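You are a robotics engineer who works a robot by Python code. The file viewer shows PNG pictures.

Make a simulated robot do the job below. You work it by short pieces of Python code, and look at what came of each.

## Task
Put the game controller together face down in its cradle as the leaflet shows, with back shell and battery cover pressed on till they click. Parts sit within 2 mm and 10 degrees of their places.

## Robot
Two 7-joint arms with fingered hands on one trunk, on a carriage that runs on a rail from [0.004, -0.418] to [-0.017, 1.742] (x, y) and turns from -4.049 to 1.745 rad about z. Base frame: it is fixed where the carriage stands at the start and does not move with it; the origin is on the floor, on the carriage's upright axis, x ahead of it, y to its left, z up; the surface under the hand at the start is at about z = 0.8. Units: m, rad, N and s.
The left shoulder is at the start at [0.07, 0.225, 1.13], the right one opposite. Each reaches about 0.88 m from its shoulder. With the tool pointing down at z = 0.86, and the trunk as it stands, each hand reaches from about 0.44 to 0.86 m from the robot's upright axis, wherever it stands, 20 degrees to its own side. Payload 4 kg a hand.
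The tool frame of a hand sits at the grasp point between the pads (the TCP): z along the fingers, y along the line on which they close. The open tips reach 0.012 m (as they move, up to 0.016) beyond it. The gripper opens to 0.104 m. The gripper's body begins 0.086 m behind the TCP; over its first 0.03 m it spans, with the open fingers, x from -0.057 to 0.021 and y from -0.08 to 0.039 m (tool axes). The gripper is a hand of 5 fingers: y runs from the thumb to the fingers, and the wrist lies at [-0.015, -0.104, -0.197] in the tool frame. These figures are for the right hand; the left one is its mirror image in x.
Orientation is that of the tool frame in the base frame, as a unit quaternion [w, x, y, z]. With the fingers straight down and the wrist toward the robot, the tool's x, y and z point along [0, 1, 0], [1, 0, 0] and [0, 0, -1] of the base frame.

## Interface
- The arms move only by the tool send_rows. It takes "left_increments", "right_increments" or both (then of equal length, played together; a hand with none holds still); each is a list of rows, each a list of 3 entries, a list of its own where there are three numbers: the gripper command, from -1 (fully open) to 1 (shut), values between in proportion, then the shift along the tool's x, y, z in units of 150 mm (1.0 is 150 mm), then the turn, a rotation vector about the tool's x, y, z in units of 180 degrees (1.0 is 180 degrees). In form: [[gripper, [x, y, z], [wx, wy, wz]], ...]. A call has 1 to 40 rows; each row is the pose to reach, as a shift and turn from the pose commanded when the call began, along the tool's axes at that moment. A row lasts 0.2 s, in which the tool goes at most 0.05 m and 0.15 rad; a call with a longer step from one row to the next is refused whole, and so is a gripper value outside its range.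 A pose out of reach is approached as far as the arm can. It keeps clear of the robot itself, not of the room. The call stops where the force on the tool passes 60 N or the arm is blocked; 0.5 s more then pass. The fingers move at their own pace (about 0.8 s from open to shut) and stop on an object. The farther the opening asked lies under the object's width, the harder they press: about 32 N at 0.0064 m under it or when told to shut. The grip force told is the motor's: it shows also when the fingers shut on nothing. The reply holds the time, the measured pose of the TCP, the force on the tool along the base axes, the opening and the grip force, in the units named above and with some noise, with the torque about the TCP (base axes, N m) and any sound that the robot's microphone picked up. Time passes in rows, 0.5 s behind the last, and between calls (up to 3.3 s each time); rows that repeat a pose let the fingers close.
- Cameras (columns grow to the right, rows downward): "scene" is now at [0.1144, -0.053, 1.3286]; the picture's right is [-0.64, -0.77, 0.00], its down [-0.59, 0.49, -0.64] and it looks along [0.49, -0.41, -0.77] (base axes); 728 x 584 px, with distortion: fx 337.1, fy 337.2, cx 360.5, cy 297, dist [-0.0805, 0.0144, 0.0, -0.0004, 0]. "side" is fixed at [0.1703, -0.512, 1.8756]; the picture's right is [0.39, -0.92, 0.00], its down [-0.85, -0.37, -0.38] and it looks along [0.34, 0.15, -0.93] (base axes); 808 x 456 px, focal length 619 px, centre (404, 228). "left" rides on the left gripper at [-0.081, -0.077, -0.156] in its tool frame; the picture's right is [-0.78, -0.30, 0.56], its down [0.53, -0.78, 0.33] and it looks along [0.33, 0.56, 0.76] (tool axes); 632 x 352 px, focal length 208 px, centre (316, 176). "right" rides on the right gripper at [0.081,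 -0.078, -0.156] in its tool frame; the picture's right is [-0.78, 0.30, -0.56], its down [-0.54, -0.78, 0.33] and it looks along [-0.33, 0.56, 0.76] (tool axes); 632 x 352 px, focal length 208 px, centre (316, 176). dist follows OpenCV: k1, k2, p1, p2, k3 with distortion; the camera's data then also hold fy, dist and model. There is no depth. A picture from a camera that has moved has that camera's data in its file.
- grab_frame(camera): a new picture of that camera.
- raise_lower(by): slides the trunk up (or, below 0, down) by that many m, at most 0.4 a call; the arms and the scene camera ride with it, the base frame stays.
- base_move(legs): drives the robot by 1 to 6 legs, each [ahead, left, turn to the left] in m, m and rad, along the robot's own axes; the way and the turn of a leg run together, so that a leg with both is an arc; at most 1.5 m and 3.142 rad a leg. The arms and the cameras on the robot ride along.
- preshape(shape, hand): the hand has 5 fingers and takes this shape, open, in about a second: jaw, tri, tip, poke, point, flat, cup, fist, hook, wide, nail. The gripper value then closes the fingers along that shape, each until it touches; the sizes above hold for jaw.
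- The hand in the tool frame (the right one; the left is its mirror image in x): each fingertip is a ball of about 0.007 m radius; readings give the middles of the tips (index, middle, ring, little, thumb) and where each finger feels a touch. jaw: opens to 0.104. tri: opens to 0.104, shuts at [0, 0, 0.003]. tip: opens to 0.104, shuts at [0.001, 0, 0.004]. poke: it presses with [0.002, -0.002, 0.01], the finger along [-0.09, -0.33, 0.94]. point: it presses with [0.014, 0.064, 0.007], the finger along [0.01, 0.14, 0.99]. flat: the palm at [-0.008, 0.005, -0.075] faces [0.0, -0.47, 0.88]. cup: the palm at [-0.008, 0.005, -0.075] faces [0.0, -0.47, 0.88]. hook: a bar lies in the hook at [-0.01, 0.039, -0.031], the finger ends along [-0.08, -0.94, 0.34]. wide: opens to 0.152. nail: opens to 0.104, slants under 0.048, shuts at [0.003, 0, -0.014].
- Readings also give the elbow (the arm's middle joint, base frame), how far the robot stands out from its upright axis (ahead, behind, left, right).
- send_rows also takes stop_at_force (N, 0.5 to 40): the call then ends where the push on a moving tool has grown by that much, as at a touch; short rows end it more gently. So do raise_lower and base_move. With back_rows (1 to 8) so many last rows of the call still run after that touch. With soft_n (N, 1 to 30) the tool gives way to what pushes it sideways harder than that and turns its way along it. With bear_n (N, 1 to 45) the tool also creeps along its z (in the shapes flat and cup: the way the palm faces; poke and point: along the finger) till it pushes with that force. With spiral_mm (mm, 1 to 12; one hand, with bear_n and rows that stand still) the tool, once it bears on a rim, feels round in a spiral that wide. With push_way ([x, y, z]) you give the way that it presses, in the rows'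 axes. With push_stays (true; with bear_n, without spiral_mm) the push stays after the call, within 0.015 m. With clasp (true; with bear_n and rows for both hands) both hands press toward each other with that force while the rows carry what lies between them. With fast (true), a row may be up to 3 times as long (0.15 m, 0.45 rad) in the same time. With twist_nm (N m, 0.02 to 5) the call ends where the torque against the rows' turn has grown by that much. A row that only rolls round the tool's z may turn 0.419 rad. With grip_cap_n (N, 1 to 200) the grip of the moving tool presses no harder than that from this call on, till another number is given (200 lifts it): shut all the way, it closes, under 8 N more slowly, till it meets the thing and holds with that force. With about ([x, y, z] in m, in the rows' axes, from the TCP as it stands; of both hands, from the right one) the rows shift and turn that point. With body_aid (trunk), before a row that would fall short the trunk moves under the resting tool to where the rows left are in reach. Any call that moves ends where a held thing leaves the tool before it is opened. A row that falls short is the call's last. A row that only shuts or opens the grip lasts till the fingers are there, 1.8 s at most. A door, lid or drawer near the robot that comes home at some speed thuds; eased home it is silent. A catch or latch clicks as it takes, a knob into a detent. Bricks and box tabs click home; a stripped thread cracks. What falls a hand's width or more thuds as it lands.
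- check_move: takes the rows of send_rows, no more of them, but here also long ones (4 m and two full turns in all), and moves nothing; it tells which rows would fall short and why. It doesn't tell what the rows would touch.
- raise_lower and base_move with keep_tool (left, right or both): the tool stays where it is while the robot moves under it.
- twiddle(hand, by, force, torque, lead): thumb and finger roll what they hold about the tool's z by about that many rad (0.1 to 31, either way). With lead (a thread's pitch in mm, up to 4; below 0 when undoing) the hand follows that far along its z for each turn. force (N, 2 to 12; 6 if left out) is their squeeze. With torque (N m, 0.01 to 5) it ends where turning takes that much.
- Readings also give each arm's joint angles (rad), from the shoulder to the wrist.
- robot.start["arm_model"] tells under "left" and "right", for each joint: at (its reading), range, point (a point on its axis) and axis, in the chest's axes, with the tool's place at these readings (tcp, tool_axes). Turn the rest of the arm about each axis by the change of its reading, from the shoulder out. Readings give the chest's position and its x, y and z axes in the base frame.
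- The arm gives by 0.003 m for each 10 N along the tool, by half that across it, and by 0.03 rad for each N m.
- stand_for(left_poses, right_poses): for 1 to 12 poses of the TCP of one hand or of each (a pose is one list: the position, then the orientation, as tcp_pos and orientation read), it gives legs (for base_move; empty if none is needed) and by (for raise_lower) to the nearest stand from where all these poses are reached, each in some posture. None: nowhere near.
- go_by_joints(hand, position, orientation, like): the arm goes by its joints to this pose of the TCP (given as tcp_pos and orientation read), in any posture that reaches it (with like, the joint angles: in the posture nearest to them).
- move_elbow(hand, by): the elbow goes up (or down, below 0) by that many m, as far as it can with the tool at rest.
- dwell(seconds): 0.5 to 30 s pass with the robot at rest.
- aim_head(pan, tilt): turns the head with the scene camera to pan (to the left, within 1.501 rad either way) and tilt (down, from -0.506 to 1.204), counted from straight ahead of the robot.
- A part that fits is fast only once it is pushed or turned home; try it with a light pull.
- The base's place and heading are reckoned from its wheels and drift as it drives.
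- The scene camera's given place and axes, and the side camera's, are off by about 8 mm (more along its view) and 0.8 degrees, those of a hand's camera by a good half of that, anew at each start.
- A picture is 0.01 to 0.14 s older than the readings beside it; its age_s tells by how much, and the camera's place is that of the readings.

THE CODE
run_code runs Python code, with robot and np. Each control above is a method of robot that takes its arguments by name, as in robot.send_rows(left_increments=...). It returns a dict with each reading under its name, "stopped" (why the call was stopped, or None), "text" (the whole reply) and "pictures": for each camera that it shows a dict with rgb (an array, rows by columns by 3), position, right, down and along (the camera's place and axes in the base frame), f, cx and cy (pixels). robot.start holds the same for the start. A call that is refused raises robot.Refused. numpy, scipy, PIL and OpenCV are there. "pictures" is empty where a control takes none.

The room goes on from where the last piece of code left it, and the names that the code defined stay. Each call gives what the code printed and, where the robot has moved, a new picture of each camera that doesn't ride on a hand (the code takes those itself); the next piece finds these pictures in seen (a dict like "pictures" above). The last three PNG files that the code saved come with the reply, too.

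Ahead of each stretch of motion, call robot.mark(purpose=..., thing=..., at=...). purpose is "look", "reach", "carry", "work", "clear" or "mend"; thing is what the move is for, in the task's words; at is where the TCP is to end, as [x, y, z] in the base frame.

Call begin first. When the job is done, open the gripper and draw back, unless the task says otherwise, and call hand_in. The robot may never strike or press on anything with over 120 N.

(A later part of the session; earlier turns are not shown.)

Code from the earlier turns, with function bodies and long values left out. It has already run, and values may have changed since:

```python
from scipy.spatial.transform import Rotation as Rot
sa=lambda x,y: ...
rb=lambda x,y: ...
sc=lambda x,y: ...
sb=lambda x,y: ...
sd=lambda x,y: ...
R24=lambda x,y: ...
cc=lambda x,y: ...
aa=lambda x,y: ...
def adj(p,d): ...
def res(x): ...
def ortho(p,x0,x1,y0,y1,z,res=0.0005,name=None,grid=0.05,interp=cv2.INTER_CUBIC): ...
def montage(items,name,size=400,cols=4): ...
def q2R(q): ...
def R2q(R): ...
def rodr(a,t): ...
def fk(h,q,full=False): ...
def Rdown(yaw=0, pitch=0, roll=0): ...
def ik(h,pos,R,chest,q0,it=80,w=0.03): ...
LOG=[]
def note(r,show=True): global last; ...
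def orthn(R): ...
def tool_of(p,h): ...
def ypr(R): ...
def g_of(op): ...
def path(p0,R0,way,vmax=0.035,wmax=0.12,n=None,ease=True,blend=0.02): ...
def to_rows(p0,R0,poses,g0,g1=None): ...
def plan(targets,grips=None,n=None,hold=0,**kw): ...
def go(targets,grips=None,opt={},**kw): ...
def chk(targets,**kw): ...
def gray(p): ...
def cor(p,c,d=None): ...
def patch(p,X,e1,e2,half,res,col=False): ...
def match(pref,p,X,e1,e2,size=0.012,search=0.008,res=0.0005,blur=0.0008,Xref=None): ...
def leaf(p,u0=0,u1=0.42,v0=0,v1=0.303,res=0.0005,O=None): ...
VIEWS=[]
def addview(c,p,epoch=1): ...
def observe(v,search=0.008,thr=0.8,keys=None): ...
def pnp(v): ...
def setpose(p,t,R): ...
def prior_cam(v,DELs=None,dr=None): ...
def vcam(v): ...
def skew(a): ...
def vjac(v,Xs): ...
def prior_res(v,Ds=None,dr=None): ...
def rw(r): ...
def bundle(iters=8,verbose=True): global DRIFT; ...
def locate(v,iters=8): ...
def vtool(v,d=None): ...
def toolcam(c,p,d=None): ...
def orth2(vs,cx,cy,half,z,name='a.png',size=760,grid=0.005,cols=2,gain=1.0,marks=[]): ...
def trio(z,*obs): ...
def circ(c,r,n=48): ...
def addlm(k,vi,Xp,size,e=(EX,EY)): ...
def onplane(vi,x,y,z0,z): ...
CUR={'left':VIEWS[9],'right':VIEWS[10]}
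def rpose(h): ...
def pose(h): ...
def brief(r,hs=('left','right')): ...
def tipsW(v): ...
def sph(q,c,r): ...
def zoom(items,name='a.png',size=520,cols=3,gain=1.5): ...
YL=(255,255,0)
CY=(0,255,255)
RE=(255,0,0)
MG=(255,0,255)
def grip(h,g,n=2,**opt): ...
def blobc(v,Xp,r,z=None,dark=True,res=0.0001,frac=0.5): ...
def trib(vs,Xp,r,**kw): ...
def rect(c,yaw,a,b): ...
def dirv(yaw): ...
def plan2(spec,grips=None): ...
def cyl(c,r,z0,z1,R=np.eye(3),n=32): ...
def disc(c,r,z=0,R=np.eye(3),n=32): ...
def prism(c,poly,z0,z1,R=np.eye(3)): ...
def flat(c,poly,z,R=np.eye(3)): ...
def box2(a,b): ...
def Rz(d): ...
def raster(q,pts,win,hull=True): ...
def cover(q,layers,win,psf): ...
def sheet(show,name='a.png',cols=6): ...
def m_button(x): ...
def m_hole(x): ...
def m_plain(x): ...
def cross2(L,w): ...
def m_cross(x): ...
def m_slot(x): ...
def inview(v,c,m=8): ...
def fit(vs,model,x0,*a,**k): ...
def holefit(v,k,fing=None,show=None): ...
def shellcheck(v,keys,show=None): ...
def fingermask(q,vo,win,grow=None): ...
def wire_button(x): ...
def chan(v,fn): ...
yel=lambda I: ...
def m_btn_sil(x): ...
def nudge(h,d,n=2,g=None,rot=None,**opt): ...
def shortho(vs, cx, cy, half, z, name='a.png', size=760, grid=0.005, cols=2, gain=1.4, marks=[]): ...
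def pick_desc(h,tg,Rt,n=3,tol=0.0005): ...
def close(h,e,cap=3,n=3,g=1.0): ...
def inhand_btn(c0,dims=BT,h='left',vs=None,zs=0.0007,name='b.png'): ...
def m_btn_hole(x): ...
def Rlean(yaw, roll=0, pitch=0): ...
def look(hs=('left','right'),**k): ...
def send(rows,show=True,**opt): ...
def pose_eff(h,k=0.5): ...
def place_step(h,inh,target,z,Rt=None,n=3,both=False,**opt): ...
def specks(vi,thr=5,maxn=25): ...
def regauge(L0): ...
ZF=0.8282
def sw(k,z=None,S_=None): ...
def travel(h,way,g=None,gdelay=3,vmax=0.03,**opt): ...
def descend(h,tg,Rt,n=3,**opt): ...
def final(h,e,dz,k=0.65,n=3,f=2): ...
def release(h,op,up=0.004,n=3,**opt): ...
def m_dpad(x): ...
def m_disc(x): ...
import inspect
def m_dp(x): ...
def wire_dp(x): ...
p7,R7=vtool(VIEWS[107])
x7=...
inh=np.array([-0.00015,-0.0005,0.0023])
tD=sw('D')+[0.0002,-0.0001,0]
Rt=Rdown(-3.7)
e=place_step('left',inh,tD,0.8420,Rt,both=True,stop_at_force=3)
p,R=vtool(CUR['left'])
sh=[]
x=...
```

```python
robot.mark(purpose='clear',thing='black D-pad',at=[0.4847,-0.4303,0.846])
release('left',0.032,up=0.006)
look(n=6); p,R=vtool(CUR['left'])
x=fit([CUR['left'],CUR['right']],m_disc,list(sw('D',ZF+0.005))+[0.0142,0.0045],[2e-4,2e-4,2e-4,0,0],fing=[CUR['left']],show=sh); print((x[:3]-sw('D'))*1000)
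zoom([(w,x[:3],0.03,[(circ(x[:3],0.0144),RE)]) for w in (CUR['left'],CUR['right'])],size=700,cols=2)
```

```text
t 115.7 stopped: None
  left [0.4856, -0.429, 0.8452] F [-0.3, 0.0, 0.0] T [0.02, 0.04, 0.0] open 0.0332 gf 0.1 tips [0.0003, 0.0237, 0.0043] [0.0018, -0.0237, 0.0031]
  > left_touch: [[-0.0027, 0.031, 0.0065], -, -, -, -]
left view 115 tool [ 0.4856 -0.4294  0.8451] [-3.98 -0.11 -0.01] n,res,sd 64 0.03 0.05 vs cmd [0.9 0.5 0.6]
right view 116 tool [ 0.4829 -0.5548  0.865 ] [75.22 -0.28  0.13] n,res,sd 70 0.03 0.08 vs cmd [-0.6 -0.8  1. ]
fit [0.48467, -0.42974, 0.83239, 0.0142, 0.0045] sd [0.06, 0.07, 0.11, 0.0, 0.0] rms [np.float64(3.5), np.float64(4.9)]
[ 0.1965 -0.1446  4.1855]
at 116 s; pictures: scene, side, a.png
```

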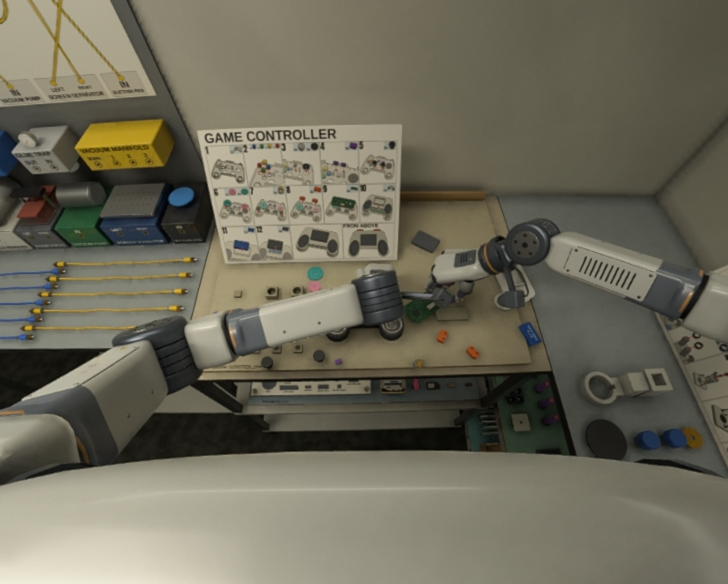

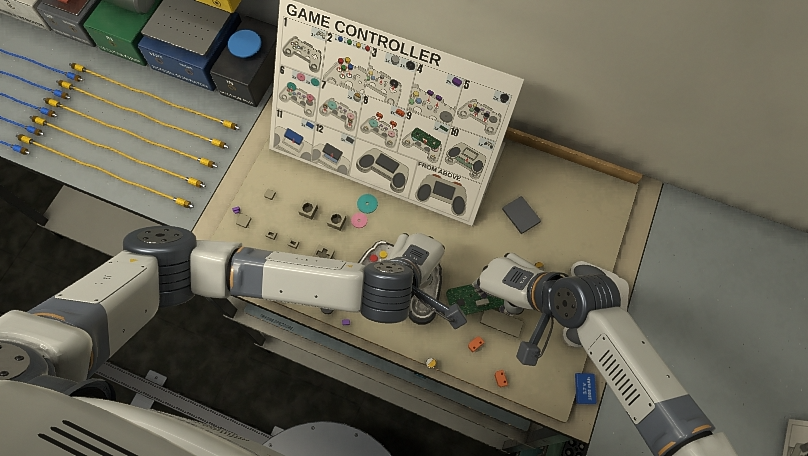

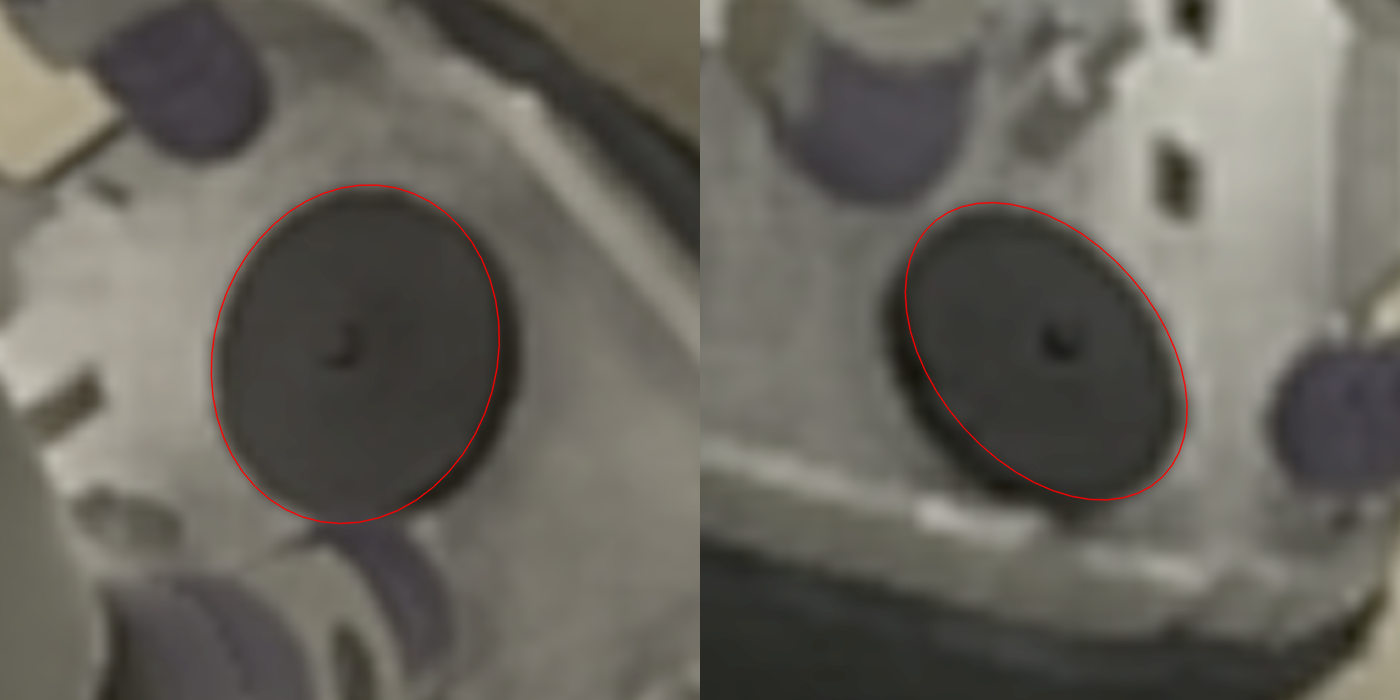

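```python
c0=np.array([0.361,-0.335,0.8205])
vs=[v for v in VIEWS[40:] if v['c'] in('left','right') and 't' in v and inview(v,c0)]
ds=[(np.linalg.norm(vcam(v)['position']-c0),VIEWS.index(v) if False else [i for i,w in enumerate(VIEWS) if w is v][0],v['c'],((vcam(v)['position']-c0)).round(3).tolist()) for v in vs]
for d in sorted(ds)[:60]: print(round(d[0],3),d[1:])
```

```text
0.168 (105, 'left', [0.011, 0.016, 0.167])
0.168 (106, 'left', [0.013, 0.016, 0.167])
0.169 (66, 'left', [0.015, -0.018, 0.167])
0.17 (70, 'left', [0.014, -0.019, 0.168])
0.17 (67, 'left', [0.014, -0.019, 0.169])
0.171 (68, 'left', [0.015, -0.019, 0.169])
0.171 (69, 'left', [0.015, -0.02, 0.169])
0.183 (101, 'left', [0.012, 0.016, 0.182])
0.183 (103, 'left', [0.012, 0.016, 0.182])
0.187 (45, 'left', [0.031, 0.035, 0.181])
0.187 (43, 'left', [0.031, 0.035, 0.181])
0.188 (41, 'left', [0.031, 0.036, 0.181])
0.19 (58, 'left', [0.017, 0.054, 0.181])
0.19 (60, 'left', [0.016, 0.055, 0.182])
0.19 (59, 'left', [0.016, 0.055, 0.182])
0.193 (62, 'left', [0.017, 0.055, 0.184])
0.196 (64, 'left', [0.015, -0.02, 0.194])
0.196 (56, 'left', [0.015, 0.054, 0.188])
0.204 (107, 'left', [0.012, 0.017, 0.203])
0.221 (51, 'left', [0.105, 0.054, 0.187])
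0.343 (40, 'right', [0.023, -0.28, 0.196])
0.343 (44, 'right', [0.023, -0.281, 0.197])
0.343 (42, 'right', [0.023, -0.281, 0.197])
0.343 (48, 'right', [0.023, -0.28, 0.197])
0.344 (46, 'right', [0.023, -0.281, 0.197])
0.344 (76, 'right', [0.023, -0.281, 0.197])
0.344 (72, 'right', [0.023, -0.281, 0.197])
0.344 (116, 'right', [0.023, -0.281, 0.197])
0.344 (91, 'right', [0.023, -0.281, 0.197])
0.344 (52, 'right', [0.024, -0.281, 0.197])
0.344 (108, 'right', [0.023, -0.281, 0.197])
0.344 (102, 'right', [0.023, -0.281, 0.197])
0.344 (95, 'right', [0.023, -0.281, 0.197])
0.344 (112, 'right', [0.023, -0.281, 0.197])
0.344 (61, 'right', [0.023, -0.281, 0.197])
0.344 (114, 'right', [0.023, -0.281, 0.197])
0.344 (57, 'right', [0.023, -0.281, 0.197])
0.344 (98, 'right', [0.023, -0.281, 0.197])
0.344 (74, 'right', [0.023, -0.281, 0.197])
0.344 (110, 'right', [0.023, -0.281, 0.197])
0.344 (100, 'right', [0.023, -0.281, 0.197])
0.344 (65, 'right', [0.023, -0.281, 0.197])
0.344 (89, 'right', [0.023, -0.281, 0.197])
0.344 (63, 'right', [0.023, -0.281, 0.197])
0.344 (78, 'right', [0.023, -0.281, 0.197])
0.344 (104, 'right', [0.023, -0.281, 0.197])
0.344 (87, 'right', [0.023, -0.281, 0.197])
0.344 (80, 'right', [0.023, -0.281, 0.197])
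0.344 (84, 'right', [0.023, -0.281, 0.197])
at 116 s; pictures: none, as the robot has not moved
```

```python
def selR(x): return Rot.from_rotvec([x[10],x[11],0]).as_matrix()@Rz(np.degrees(x[3]))
def m_sel(x):
    # x,y,ztop,yaw(long axis), a,b,tf, sa,sb,H, tilts
    c=x[:3]; R=selR(x)
    return [prism(c,box2(x[7],x[8]),-x[9],-x[6],R),prism(c,box2(x[4],x[5]),-x[6],0,R),flat(c,box2(x[4],x[5]),0,R)]
def wire_sel(x):
    c=x[:3]; R=selR(x); cl=lambda a:np.vstack([a,a[:1]])
    return [(cl(flat(c,box2(x[4],x[5]),0,R)),RE),(cl(flat(c,box2(x[4],x[5]),-x[6],R)),MG),(cl(flat(c,box2(x[7],x[8]),-x[9],R)),YL)]
ids=[106,66,45,58,51,116,104,40]
sh=[]
x=fit([VIEWS[i] for i in ids],m_sel,[0.361,-0.335,0.8205,np.radians(-67),0.012,0.009,0.004,0.008,0.004,0.0105,0,0],[2e-4]*3+[0.02]+[2e-4]*6+[0,0],show=sh,iters=15,prior=[1,1,1,1,1,1,.002,.002,.002,.002,1,1])
sheet(sh,'b.png',4); print(np.degrees(x[3]))
zoom([(VIEWS[i],x[:3]-[0,0,.004],0.016,wire_sel(x)) for i in ids],size=380,cols=4)
xs1=x.copy()
```

```text
fit [0.36138, -0.3338, 0.82009, -1.10846, 0.01233, 0.00819, 0.00536, 0.00788, 0.00362, 0.0114, 0.0, 0.0] sd [0.02, 0.02, 0.04, 2.63, 0.03, 0.03, 0.08, 0.19, 0.14, 0.12, 0.0, 0.0] rms [np.float64(4.6), np.float64(5.0), np.float64(4.2), np.float64(4.6), np.float64(4.1), np.float64(6.2), np.float64(6.7), np.float64(5.8)]
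-63.510062584395214
at 116 s; pictures: b.png, a.png
```

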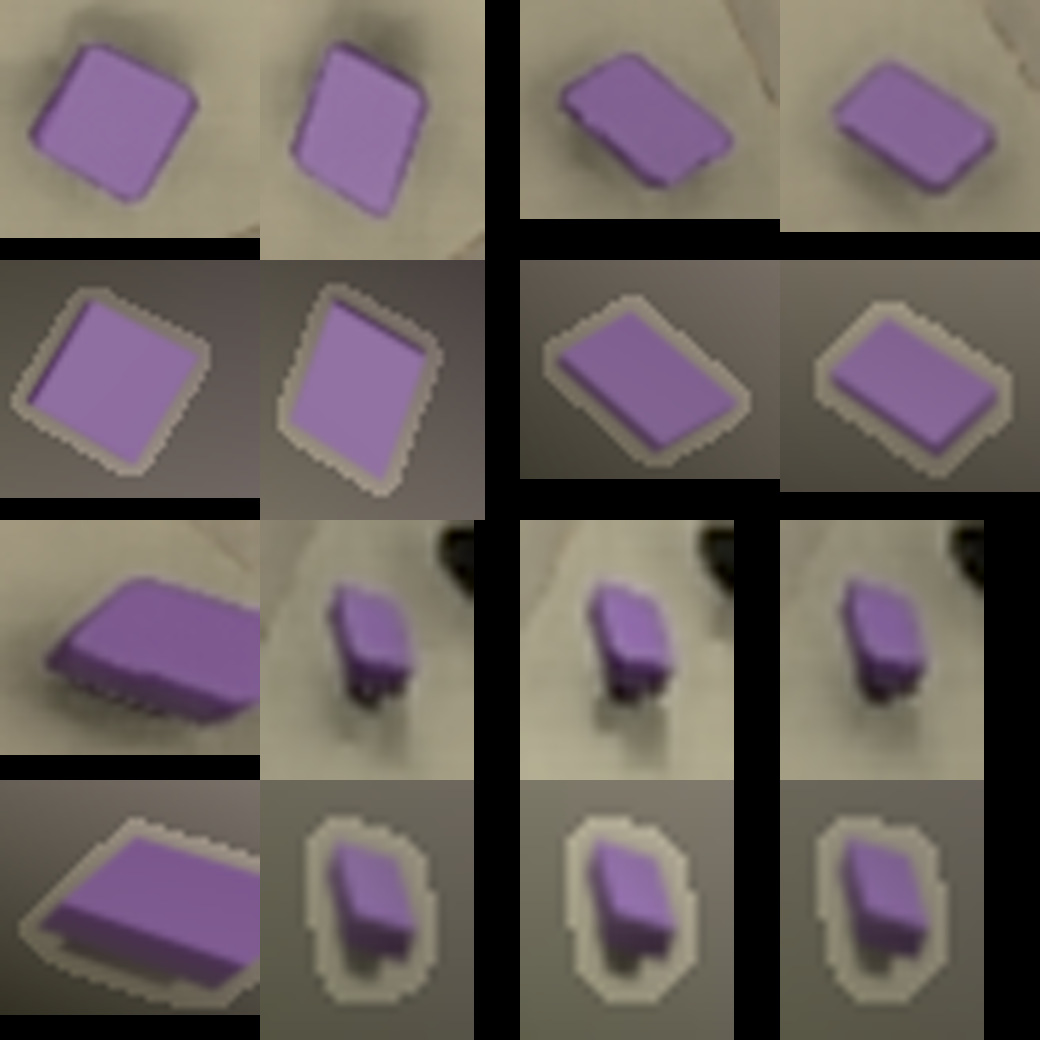

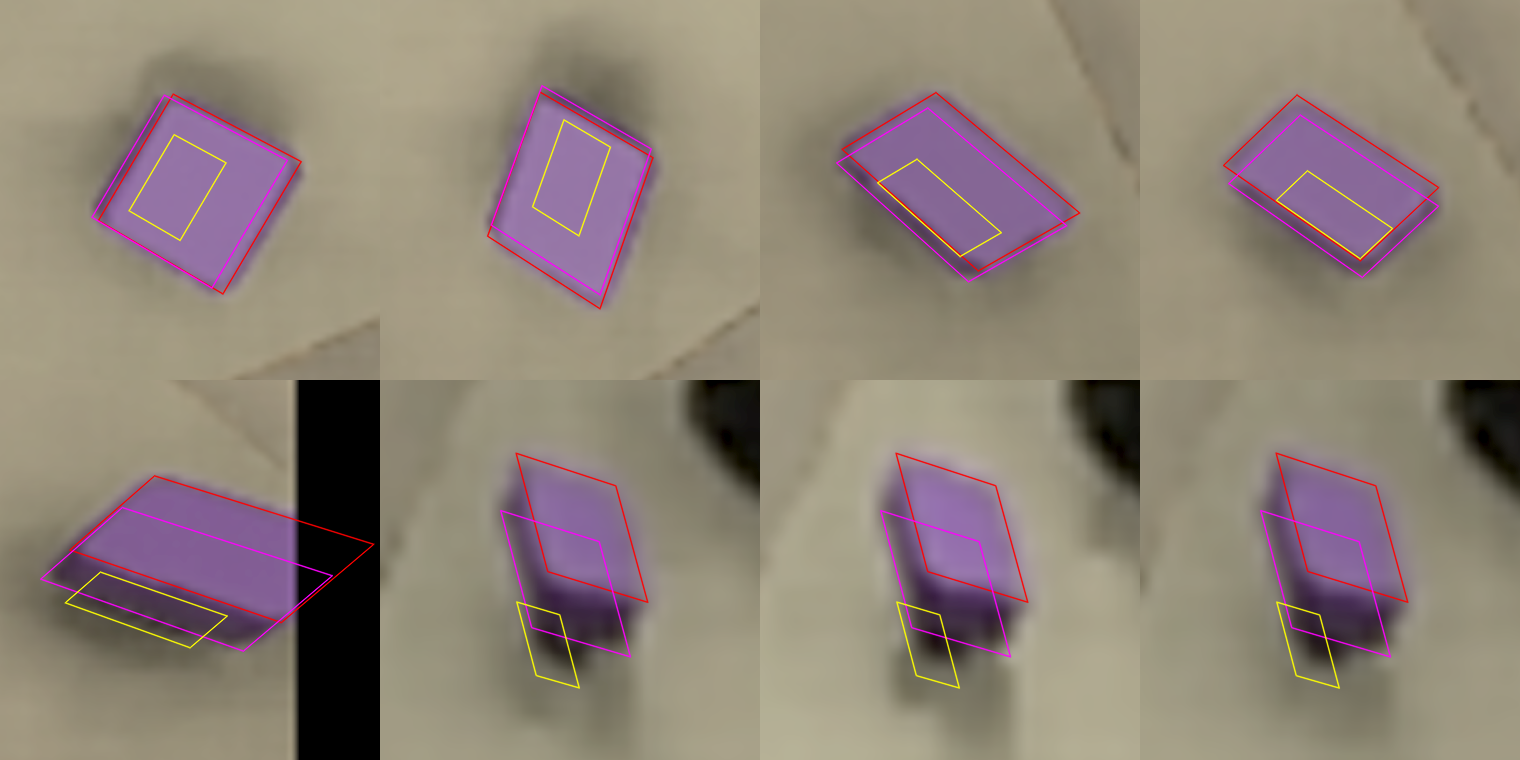

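```python
c0=np.array([0.474,-0.055,0.814])
ids=[i for i,v in enumerate(VIEWS) if 't' in v and inview(v,c0)]
ds=sorted([(np.linalg.norm(vcam(VIEWS[i])['position']-c0),i,VIEWS[i]['c'],((vcam(VIEWS[i])['position']-c0)).round(3).tolist()) for i in ids])
for d in ds[:40]: print(round(d[0],3),d[1:])
zoom([(VIEWS[d[1]],c0,0.03,[]) for d in ds[:24]],size=260,cols=6)
```

```text
0.251 (34, 'left', [-0.048, -0.177, 0.171])
0.251 (35, 'left', [-0.048, -0.177, 0.172])
0.253 (92, 'left', [-0.167, -0.083, 0.17])
0.253 (93, 'left', [-0.167, -0.084, 0.171])
0.261 (33, 'left', [-0.049, -0.177, 0.186])
0.265 (90, 'left', [-0.169, -0.082, 0.188])
0.266 (36, 'left', [-0.049, -0.177, 0.193])
0.294 (81, 'left', [-0.019, -0.24, 0.17])
0.295 (82, 'left', [-0.019, -0.24, 0.171])
0.303 (79, 'left', [-0.017, -0.238, 0.188])
0.303 (22, 'left', [-0.112, -0.139, 0.245])
0.304 (25, 'left', [-0.112, -0.139, 0.246])
0.304 (17, 'left', [-0.112, -0.138, 0.246])
0.304 (20, 'left', [-0.112, -0.139, 0.246])
0.331 (106, 'left', [-0.1, -0.264, 0.173])
0.332 (105, 'left', [-0.102, -0.264, 0.173])
0.34 (101, 'left', [-0.101, -0.264, 0.189])
0.34 (103, 'left', [-0.101, -0.264, 0.189])
0.351 (107, 'left', [-0.101, -0.263, 0.209])
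0.435 (31, 'left', [-0.069, -0.358, 0.237])
0.439 (86, 'left', [-0.061, -0.393, 0.187])
0.44 (85, 'left', [-0.061, -0.393, 0.189])
0.441 (83, 'left', [-0.061, -0.392, 0.193])
0.441 (88, 'left', [-0.061, -0.393, 0.192])
0.459 (29, 'left', [-0.071, -0.412, 0.189])
0.459 (13, 'left', [-0.07, -0.413, 0.188])
0.462 (2, 'left', [0.063, -0.06, 0.454])
0.463 (11, 'left', [-0.07, -0.414, 0.195])
0.463 (97, 'left', [-0.066, -0.418, 0.187])
0.464 (96, 'left', [-0.066, -0.418, 0.19])
0.464 (99, 'left', [-0.066, -0.418, 0.191])
0.466 (94, 'left', [-0.068, -0.418, 0.194])
0.466 (27, 'left', [-0.069, -0.414, 0.202])
0.467 (15, 'left', [-0.07, -0.414, 0.204])
0.472 (9, 'left', [-0.074, -0.41, 0.221])
0.523 (7, 'left', [-0.051, -0.419, 0.308])
0.619 (1, 'scene', [-0.355, 0.001, 0.508])
0.815 (4, 'scene', [-0.345, -0.324, 0.664])
1.197 (19, 'side', [-0.306, -0.461, 1.062])
1.197 (37, 'side', [-0.306, -0.461, 1.062])
at 116 s; pictures: a.png
```

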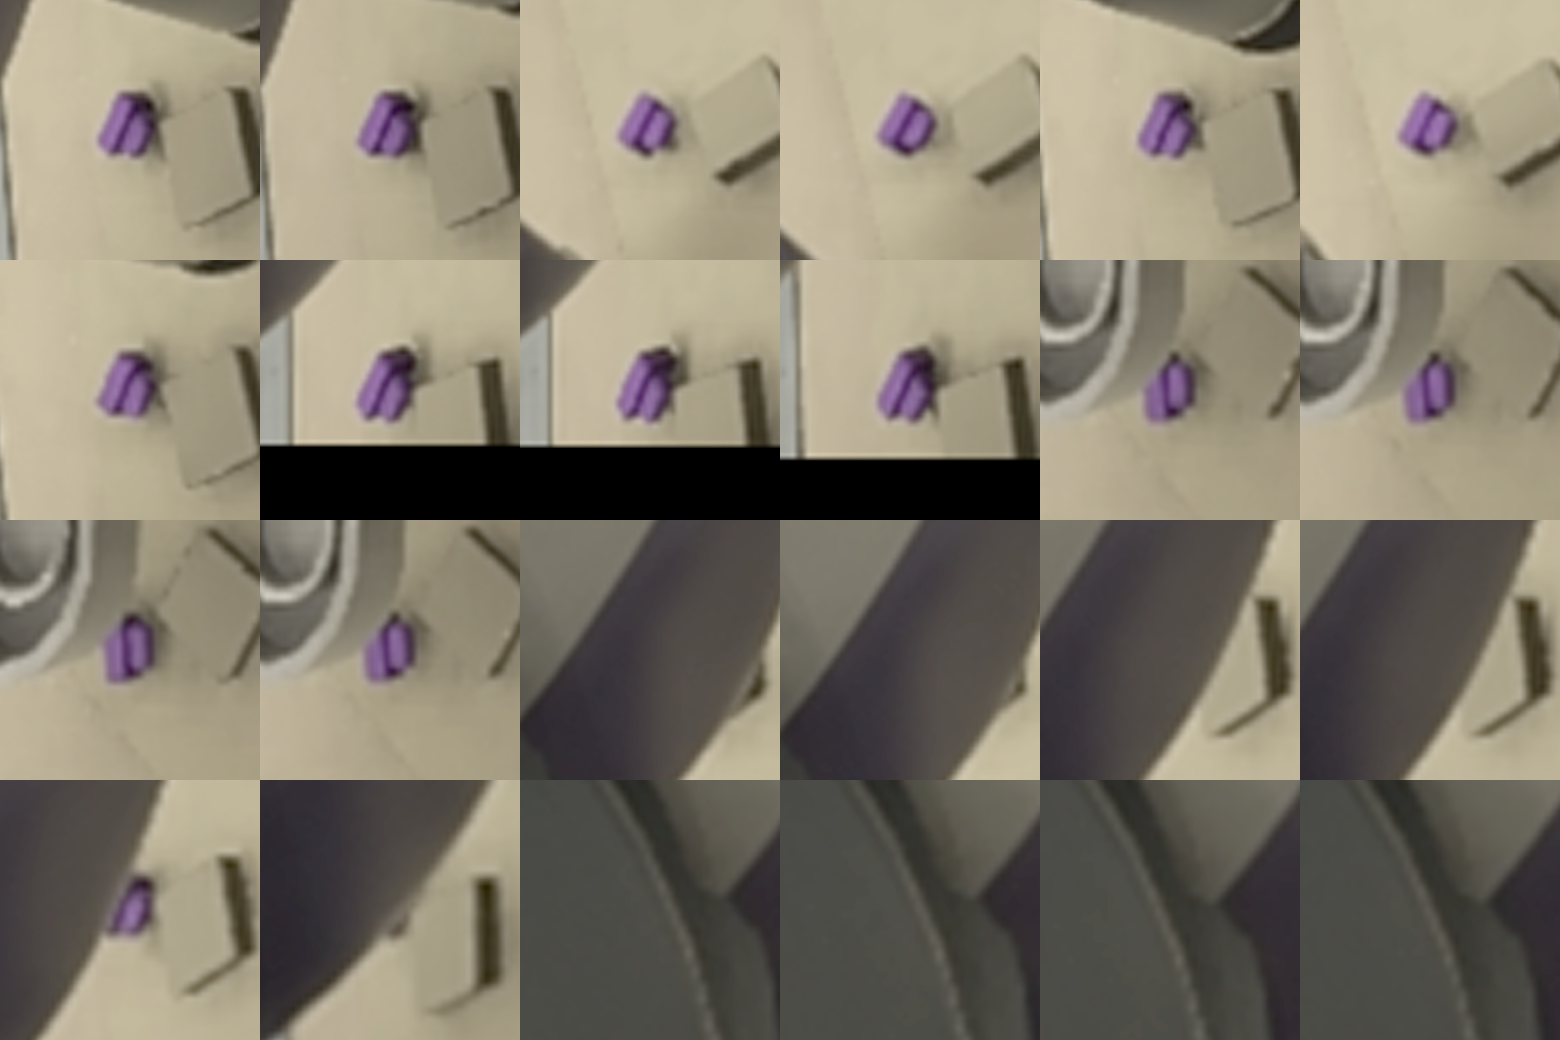

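```python
def lieR(psi,th):
    # columns: long axis, short axis (up-ish), button z (from stem to flange)
    s=np.array([np.cos(psi)*np.cos(th),np.sin(psi)*np.cos(th),-np.sin(th)]); z=-s
    u=np.array([np.cos(psi)*np.sin(th),np.sin(psi)*np.sin(th),np.cos(th)]); return np.c_[np.cross(u,z),u,z]
def m_lie(x):
    c=x[:3]; R=lieR(x[3],x[10]); a,b,tf,sa,sb,H=x[4:10]
    F=lambda P:c+np.array(P)@R.T
    return [prism(c,box2(a,b),-tf,0,R),F([[s*a/2,b/2,z] for s in(1,-1) for z in(0,-tf)]),prism(c,box2(sa,sb),-H,-tf,R),F([[s*sa/2,sb/2,z] for s in(1,-1) for z in(-H,-tf)])]
def wire_lie(x):
    c=x[:3]; R=lieR(x[3],x[10]); cl=lambda a:np.vstack([a,a[:1]])
    return [(cl(flat(c,box2(x[4],x[5]),0,R)),RE),(cl(flat(c,box2(x[4],x[5]),-x[6],R)),MG),(cl(flat(c,box2(x[7],x[8]),-x[9],R)),YL)]
ids=[34,35,92,93,81,22,90,33]
best=None
for psi in (-110,-130,-150):
    sh=[]; x=fit([VIEWS[i] for i in ids],m_lie,[0.477,-0.052,0.8145,np.radians(psi),0.0123,0.0082,0.0045,0.008,0.004,0.0101,0.1],[2e-4]*3+[0.02]+[0]*6+[0.02],show=sh,iters=15)
x=fit([VIEWS[i] for i in ids],m_lie,x,[2e-4]*3+[0.02]+[2e-4]*6+[0.02],show=(sh:=[]),iters=10,prior=[1,1,1,1]+[0.0005]*6+[1])
sheet(sh,'b.png',4); print(np.degrees(x[[3,10]]))
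zoom([(VIEWS[i],x[:3],0.016,wire_lie(x)) for i in ids],size=380,cols=4); xl=x.copy()
orth2([VIEWS[34],VIEWS[92]],0.468,-0.065,0.035,0.814,'c.png')
```

```text
fit [0.47668, -0.05271, 0.81354, -2.16739, 0.0123, 0.0082, 0.0045, 0.008, 0.004, 0.0101, -0.05806] sd [0.03, 0.05, 0.07, 5.46, 0.0, 0.0, 0.0, 0.0, 0.0, 0.0, 7.26] rms [np.float64(8.9), np.float64(9.1), np.float64(8.0), np.float64(8.0), np.float64(8.8), np.float64(8.1), np.float64(8.3), np.float64(8.6)]
fit [0.47749, -0.053, 0.81401, -2.44107, 0.0123, 0.0082, 0.0045, 0.008, 0.004, 0.0101, 0.01851] sd [0.03, 0.04, 0.05, 4.37, 0.0, 0.0, 0.0, 0.0, 0.0, 0.0, 5.45] rms [np.float64(8.0), np.float64(7.9), np.float64(6.9), np.float64(6.7), np.float64(7.6), np.float64(7.0), np.float64(7.0), np.float64(7.4)]
fit [0.47745, -0.05306, 0.81393, -2.4614, 0.0123, 0.0082, 0.0045, 0.008, 0.004, 0.0101, -0.0041] sd [0.03, 0.04, 0.05, 4.47, 0.0, 0.0, 0.0, 0.0, 0.0, 0.0, 5.32] rms [np.float64(7.9), np.float64(7.8), np.float64(7.0), np.float64(6.7), np.float64(7.6), np.float64(7.1), np.float64(7.1), np.float64(7.4)]
fit [0.47758, -0.05278, 0.81392, -2.44456, 0.01139, 0.00876, 0.0049, 0.00741, 0.0044, 0.00951, 0.05764] sd [0.03, 0.04, 0.04, 4.48, 0.04, 0.06, 0.05, 0.05, 0.07, 0.05, 5.27] rms [np.float64(7.1), np.float64(7.3), np.float64(6.0), np.float64(5.6), np.float64(6.7), np.float64(6.4), np.float64(6.5), np.float64(6.9)]
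[-140.0627    3.3023]
at 116 s; pictures: b.png, a.png, c.png
```

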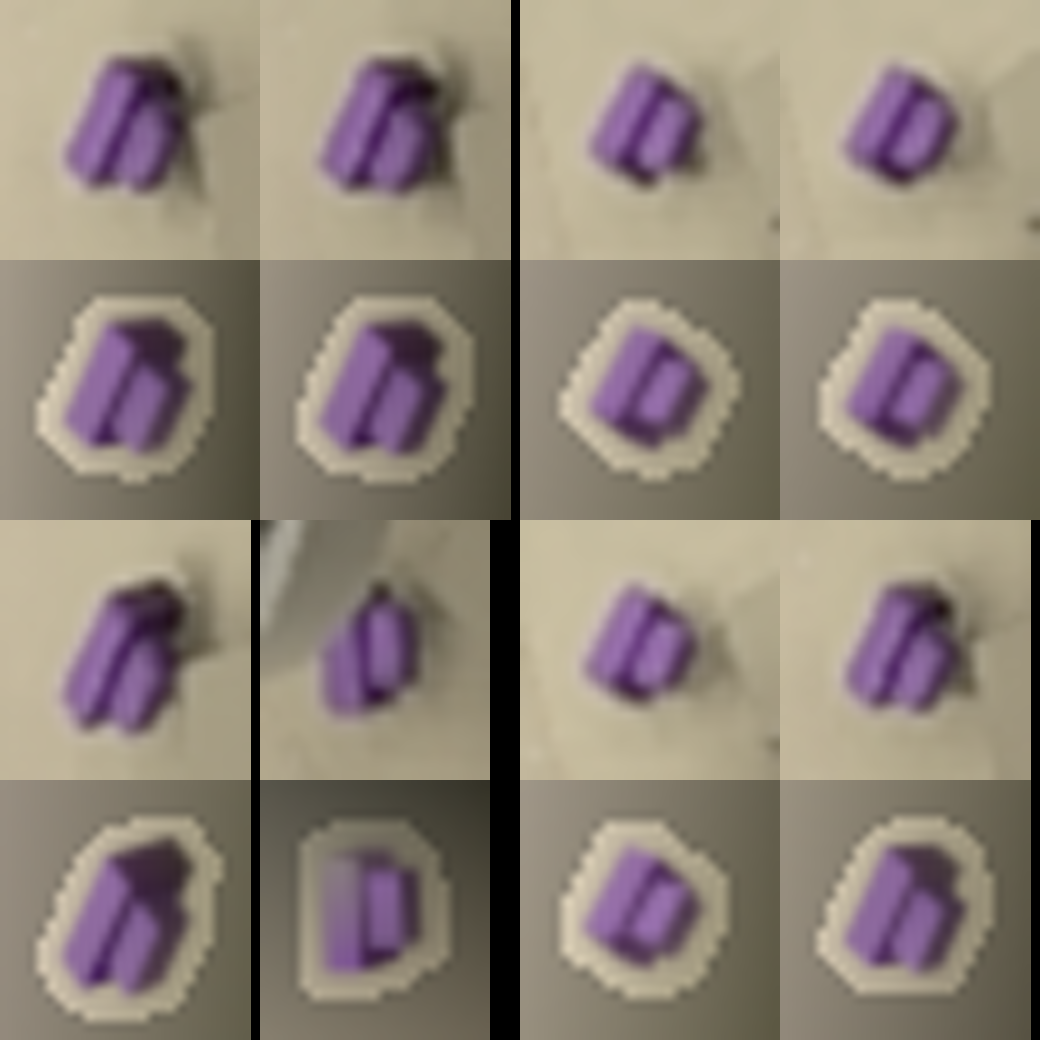

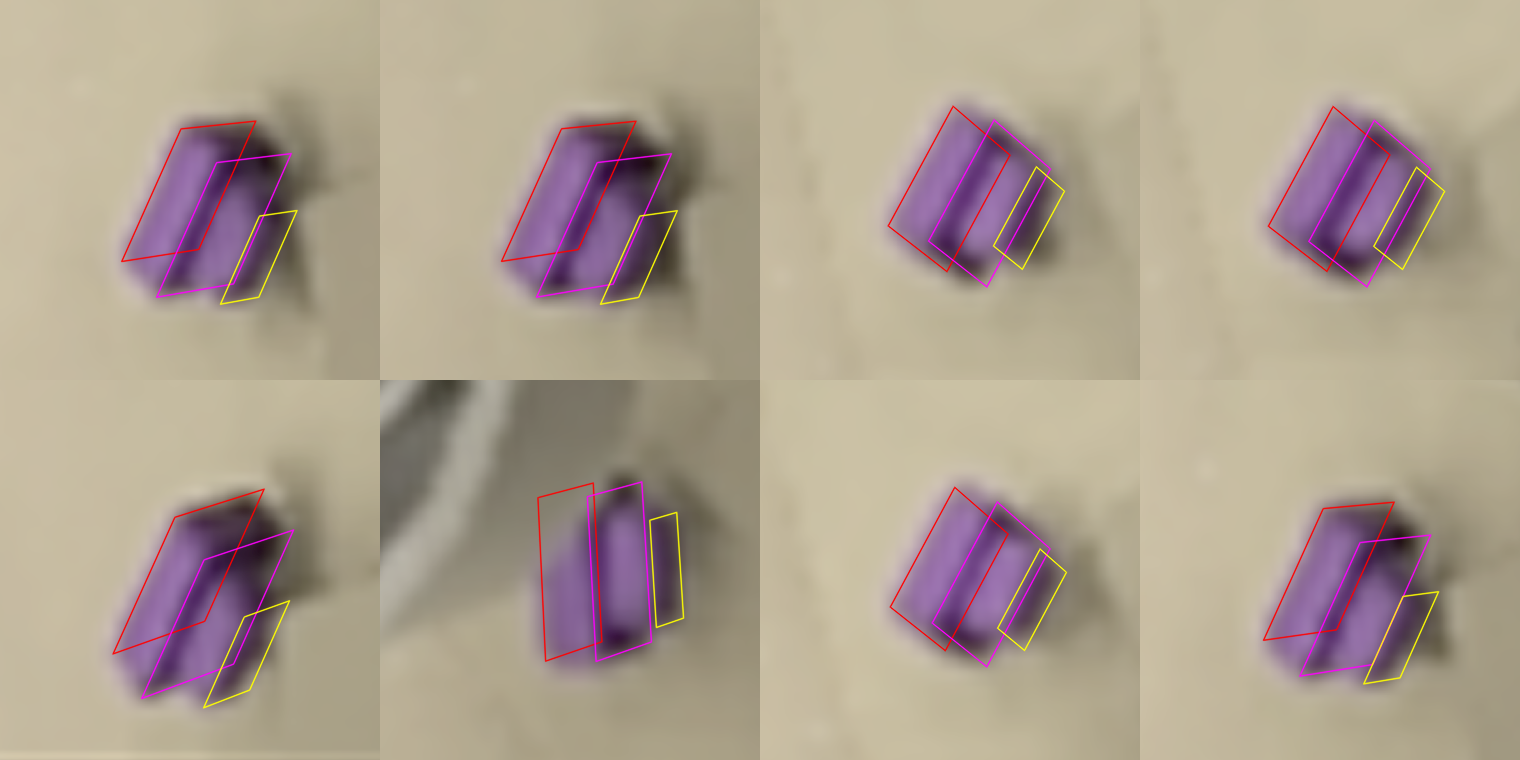

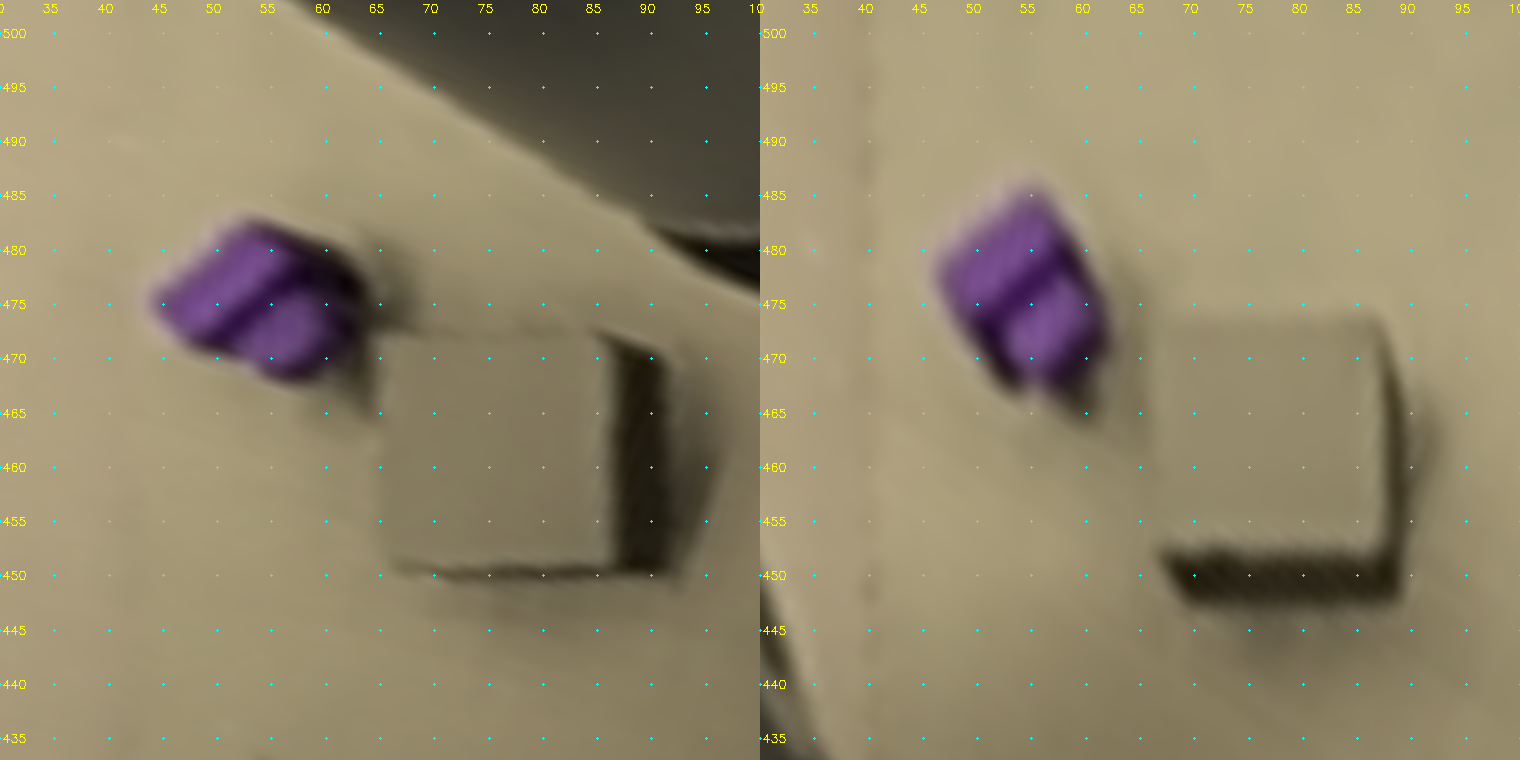

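```python
for r in LOG:
    for h in ('left','right'):
        t=r.get(h+'_touch')
        if t is None: continue
        try:
            tt=[np.round(a,4).tolist() if not isinstance(a,str) and a is not None else None for a in t]
        except Exception as e: tt=t
        if any(a is not None and not isinstance(a,str) and a[2]>0.006 for a in tt): print(r['time_s'],h,r[h+'_shape'],[tt[0],tt[4]],np.round(r[h+'_fingertips'],4)[[0,4]].tolist(),r[h+'_ft_force'],r[h+'_tcp_pos'][2])
print([(i,v['c'],v.get('shape')) for i,v in enumerate(VIEWS) if v.get('shape')=='nail'])
```

```text
26.7 right tip [[0.0029, 0.02, 0.0121], None] [[-0.0003, 0.0178, 0.0038], [0.0002, -0.0191, 0.0028]] [0.7, -0.3, 0.6] 0.8211
33.7 right tip [[0.0012, 0.0091, 0.0067], [-0.0002, -0.008, 0.0029]] [[0.0014, 0.0108, 0.0047], [-0.0006, -0.0138, 0.0028]] [0.3, 0.6, 2.7] 0.8228
64.5 left tip [[-0.003, 0.0171, 0.0127], None] [[-0.0012, 0.0158, 0.004], [-0.0007, -0.0152, 0.0032]] [0.5, 0.9, 0.8] 0.8413
114.1 left tip [[-0.0015, 0.0169, 0.0072], [0.0013, -0.0147, 0.003]] [[0.0007, 0.0187, 0.0042], [0.001, -0.0204, 0.0034]] [0.0, 0.8, 1.7] 0.84
115.7 left tip [[-0.0027, 0.031, 0.0065], None] [[0.0003, 0.0237, 0.0043], [0.0018, -0.0237, 0.0031]] [-0.3, 0.0, 0.0] 0.8452
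[(10, 'right', 'nail'), (12, 'right', 'nail'), (14, 'right', 'nail'), (16, 'right', 'nail'), (18, 'right', 'nail')]
at 116 s; pictures: none, as the robot has not moved
```

```python
it=[]
for i in (10,14,18):
    v=VIEWS[i]; T=tipsW(v); print(i,v['tips'].round(4).tolist())
    it.append((v,(T[0]+T[4])/2,0.05,[(sph(vcam(v),T[0],.0063),CY),(sph(vcam(v),T[4],.0077),CY)]))
v=VIEWS[18]; T=tipsW(v)
for j in (15,17,13):
    if inview(VIEWS[j],T[0]): it.append((VIEWS[j],(T[0]+T[4])/2,0.05,[]))
zoom(it,size=520,cols=3,gain=1.8)
it=[]
for (a,b) in ((107,108),(109,110),(115,116)):
    T=tipsW(VIEWS[a]); it.append((VIEWS[b],(T[0]+T[4])/2,0.04,[(sph(vcam(VIEWS[b]),T[0],.0063),CY),(sph(vcam(VIEWS[b]),T[4],.0077),CY)]))
T=tipsW(VIEWS[116])
for b in (115,109,107):
    it.append((VIEWS[b],(T[0]+T[4])/2,0.04,[(sph(vcam(VIEWS[b]),T[0],.0063),CY),(sph(vcam(VIEWS[b]),T[4],.0077),CY)]))
zoom(it,'b.png',size=520,cols=3,gain=1.8)
```

```text
10 [[0.0018, 0.0224, -0.0143], [-0.0091, -0.003, -0.0469], [-0.0242, -0.0071, -0.0549], [-0.0368, -0.0081, -0.0614], [0.0024, -0.0231, -0.0145]]
14 [[0.0018, 0.0224, -0.0143], [-0.0091, -0.003, -0.0469], [-0.0242, -0.0071, -0.0549], [-0.0368, -0.0081, -0.0614], [0.0024, -0.0231, -0.0145]]
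18 [[0.0018, 0.0224, -0.0143], [-0.0091, -0.003, -0.0469], [-0.0242, -0.0071, -0.0549], [-0.0368, -0.0081, -0.0614], [0.0024, -0.0231, -0.0145]]
at 116 s; pictures: a.png, b.png
```

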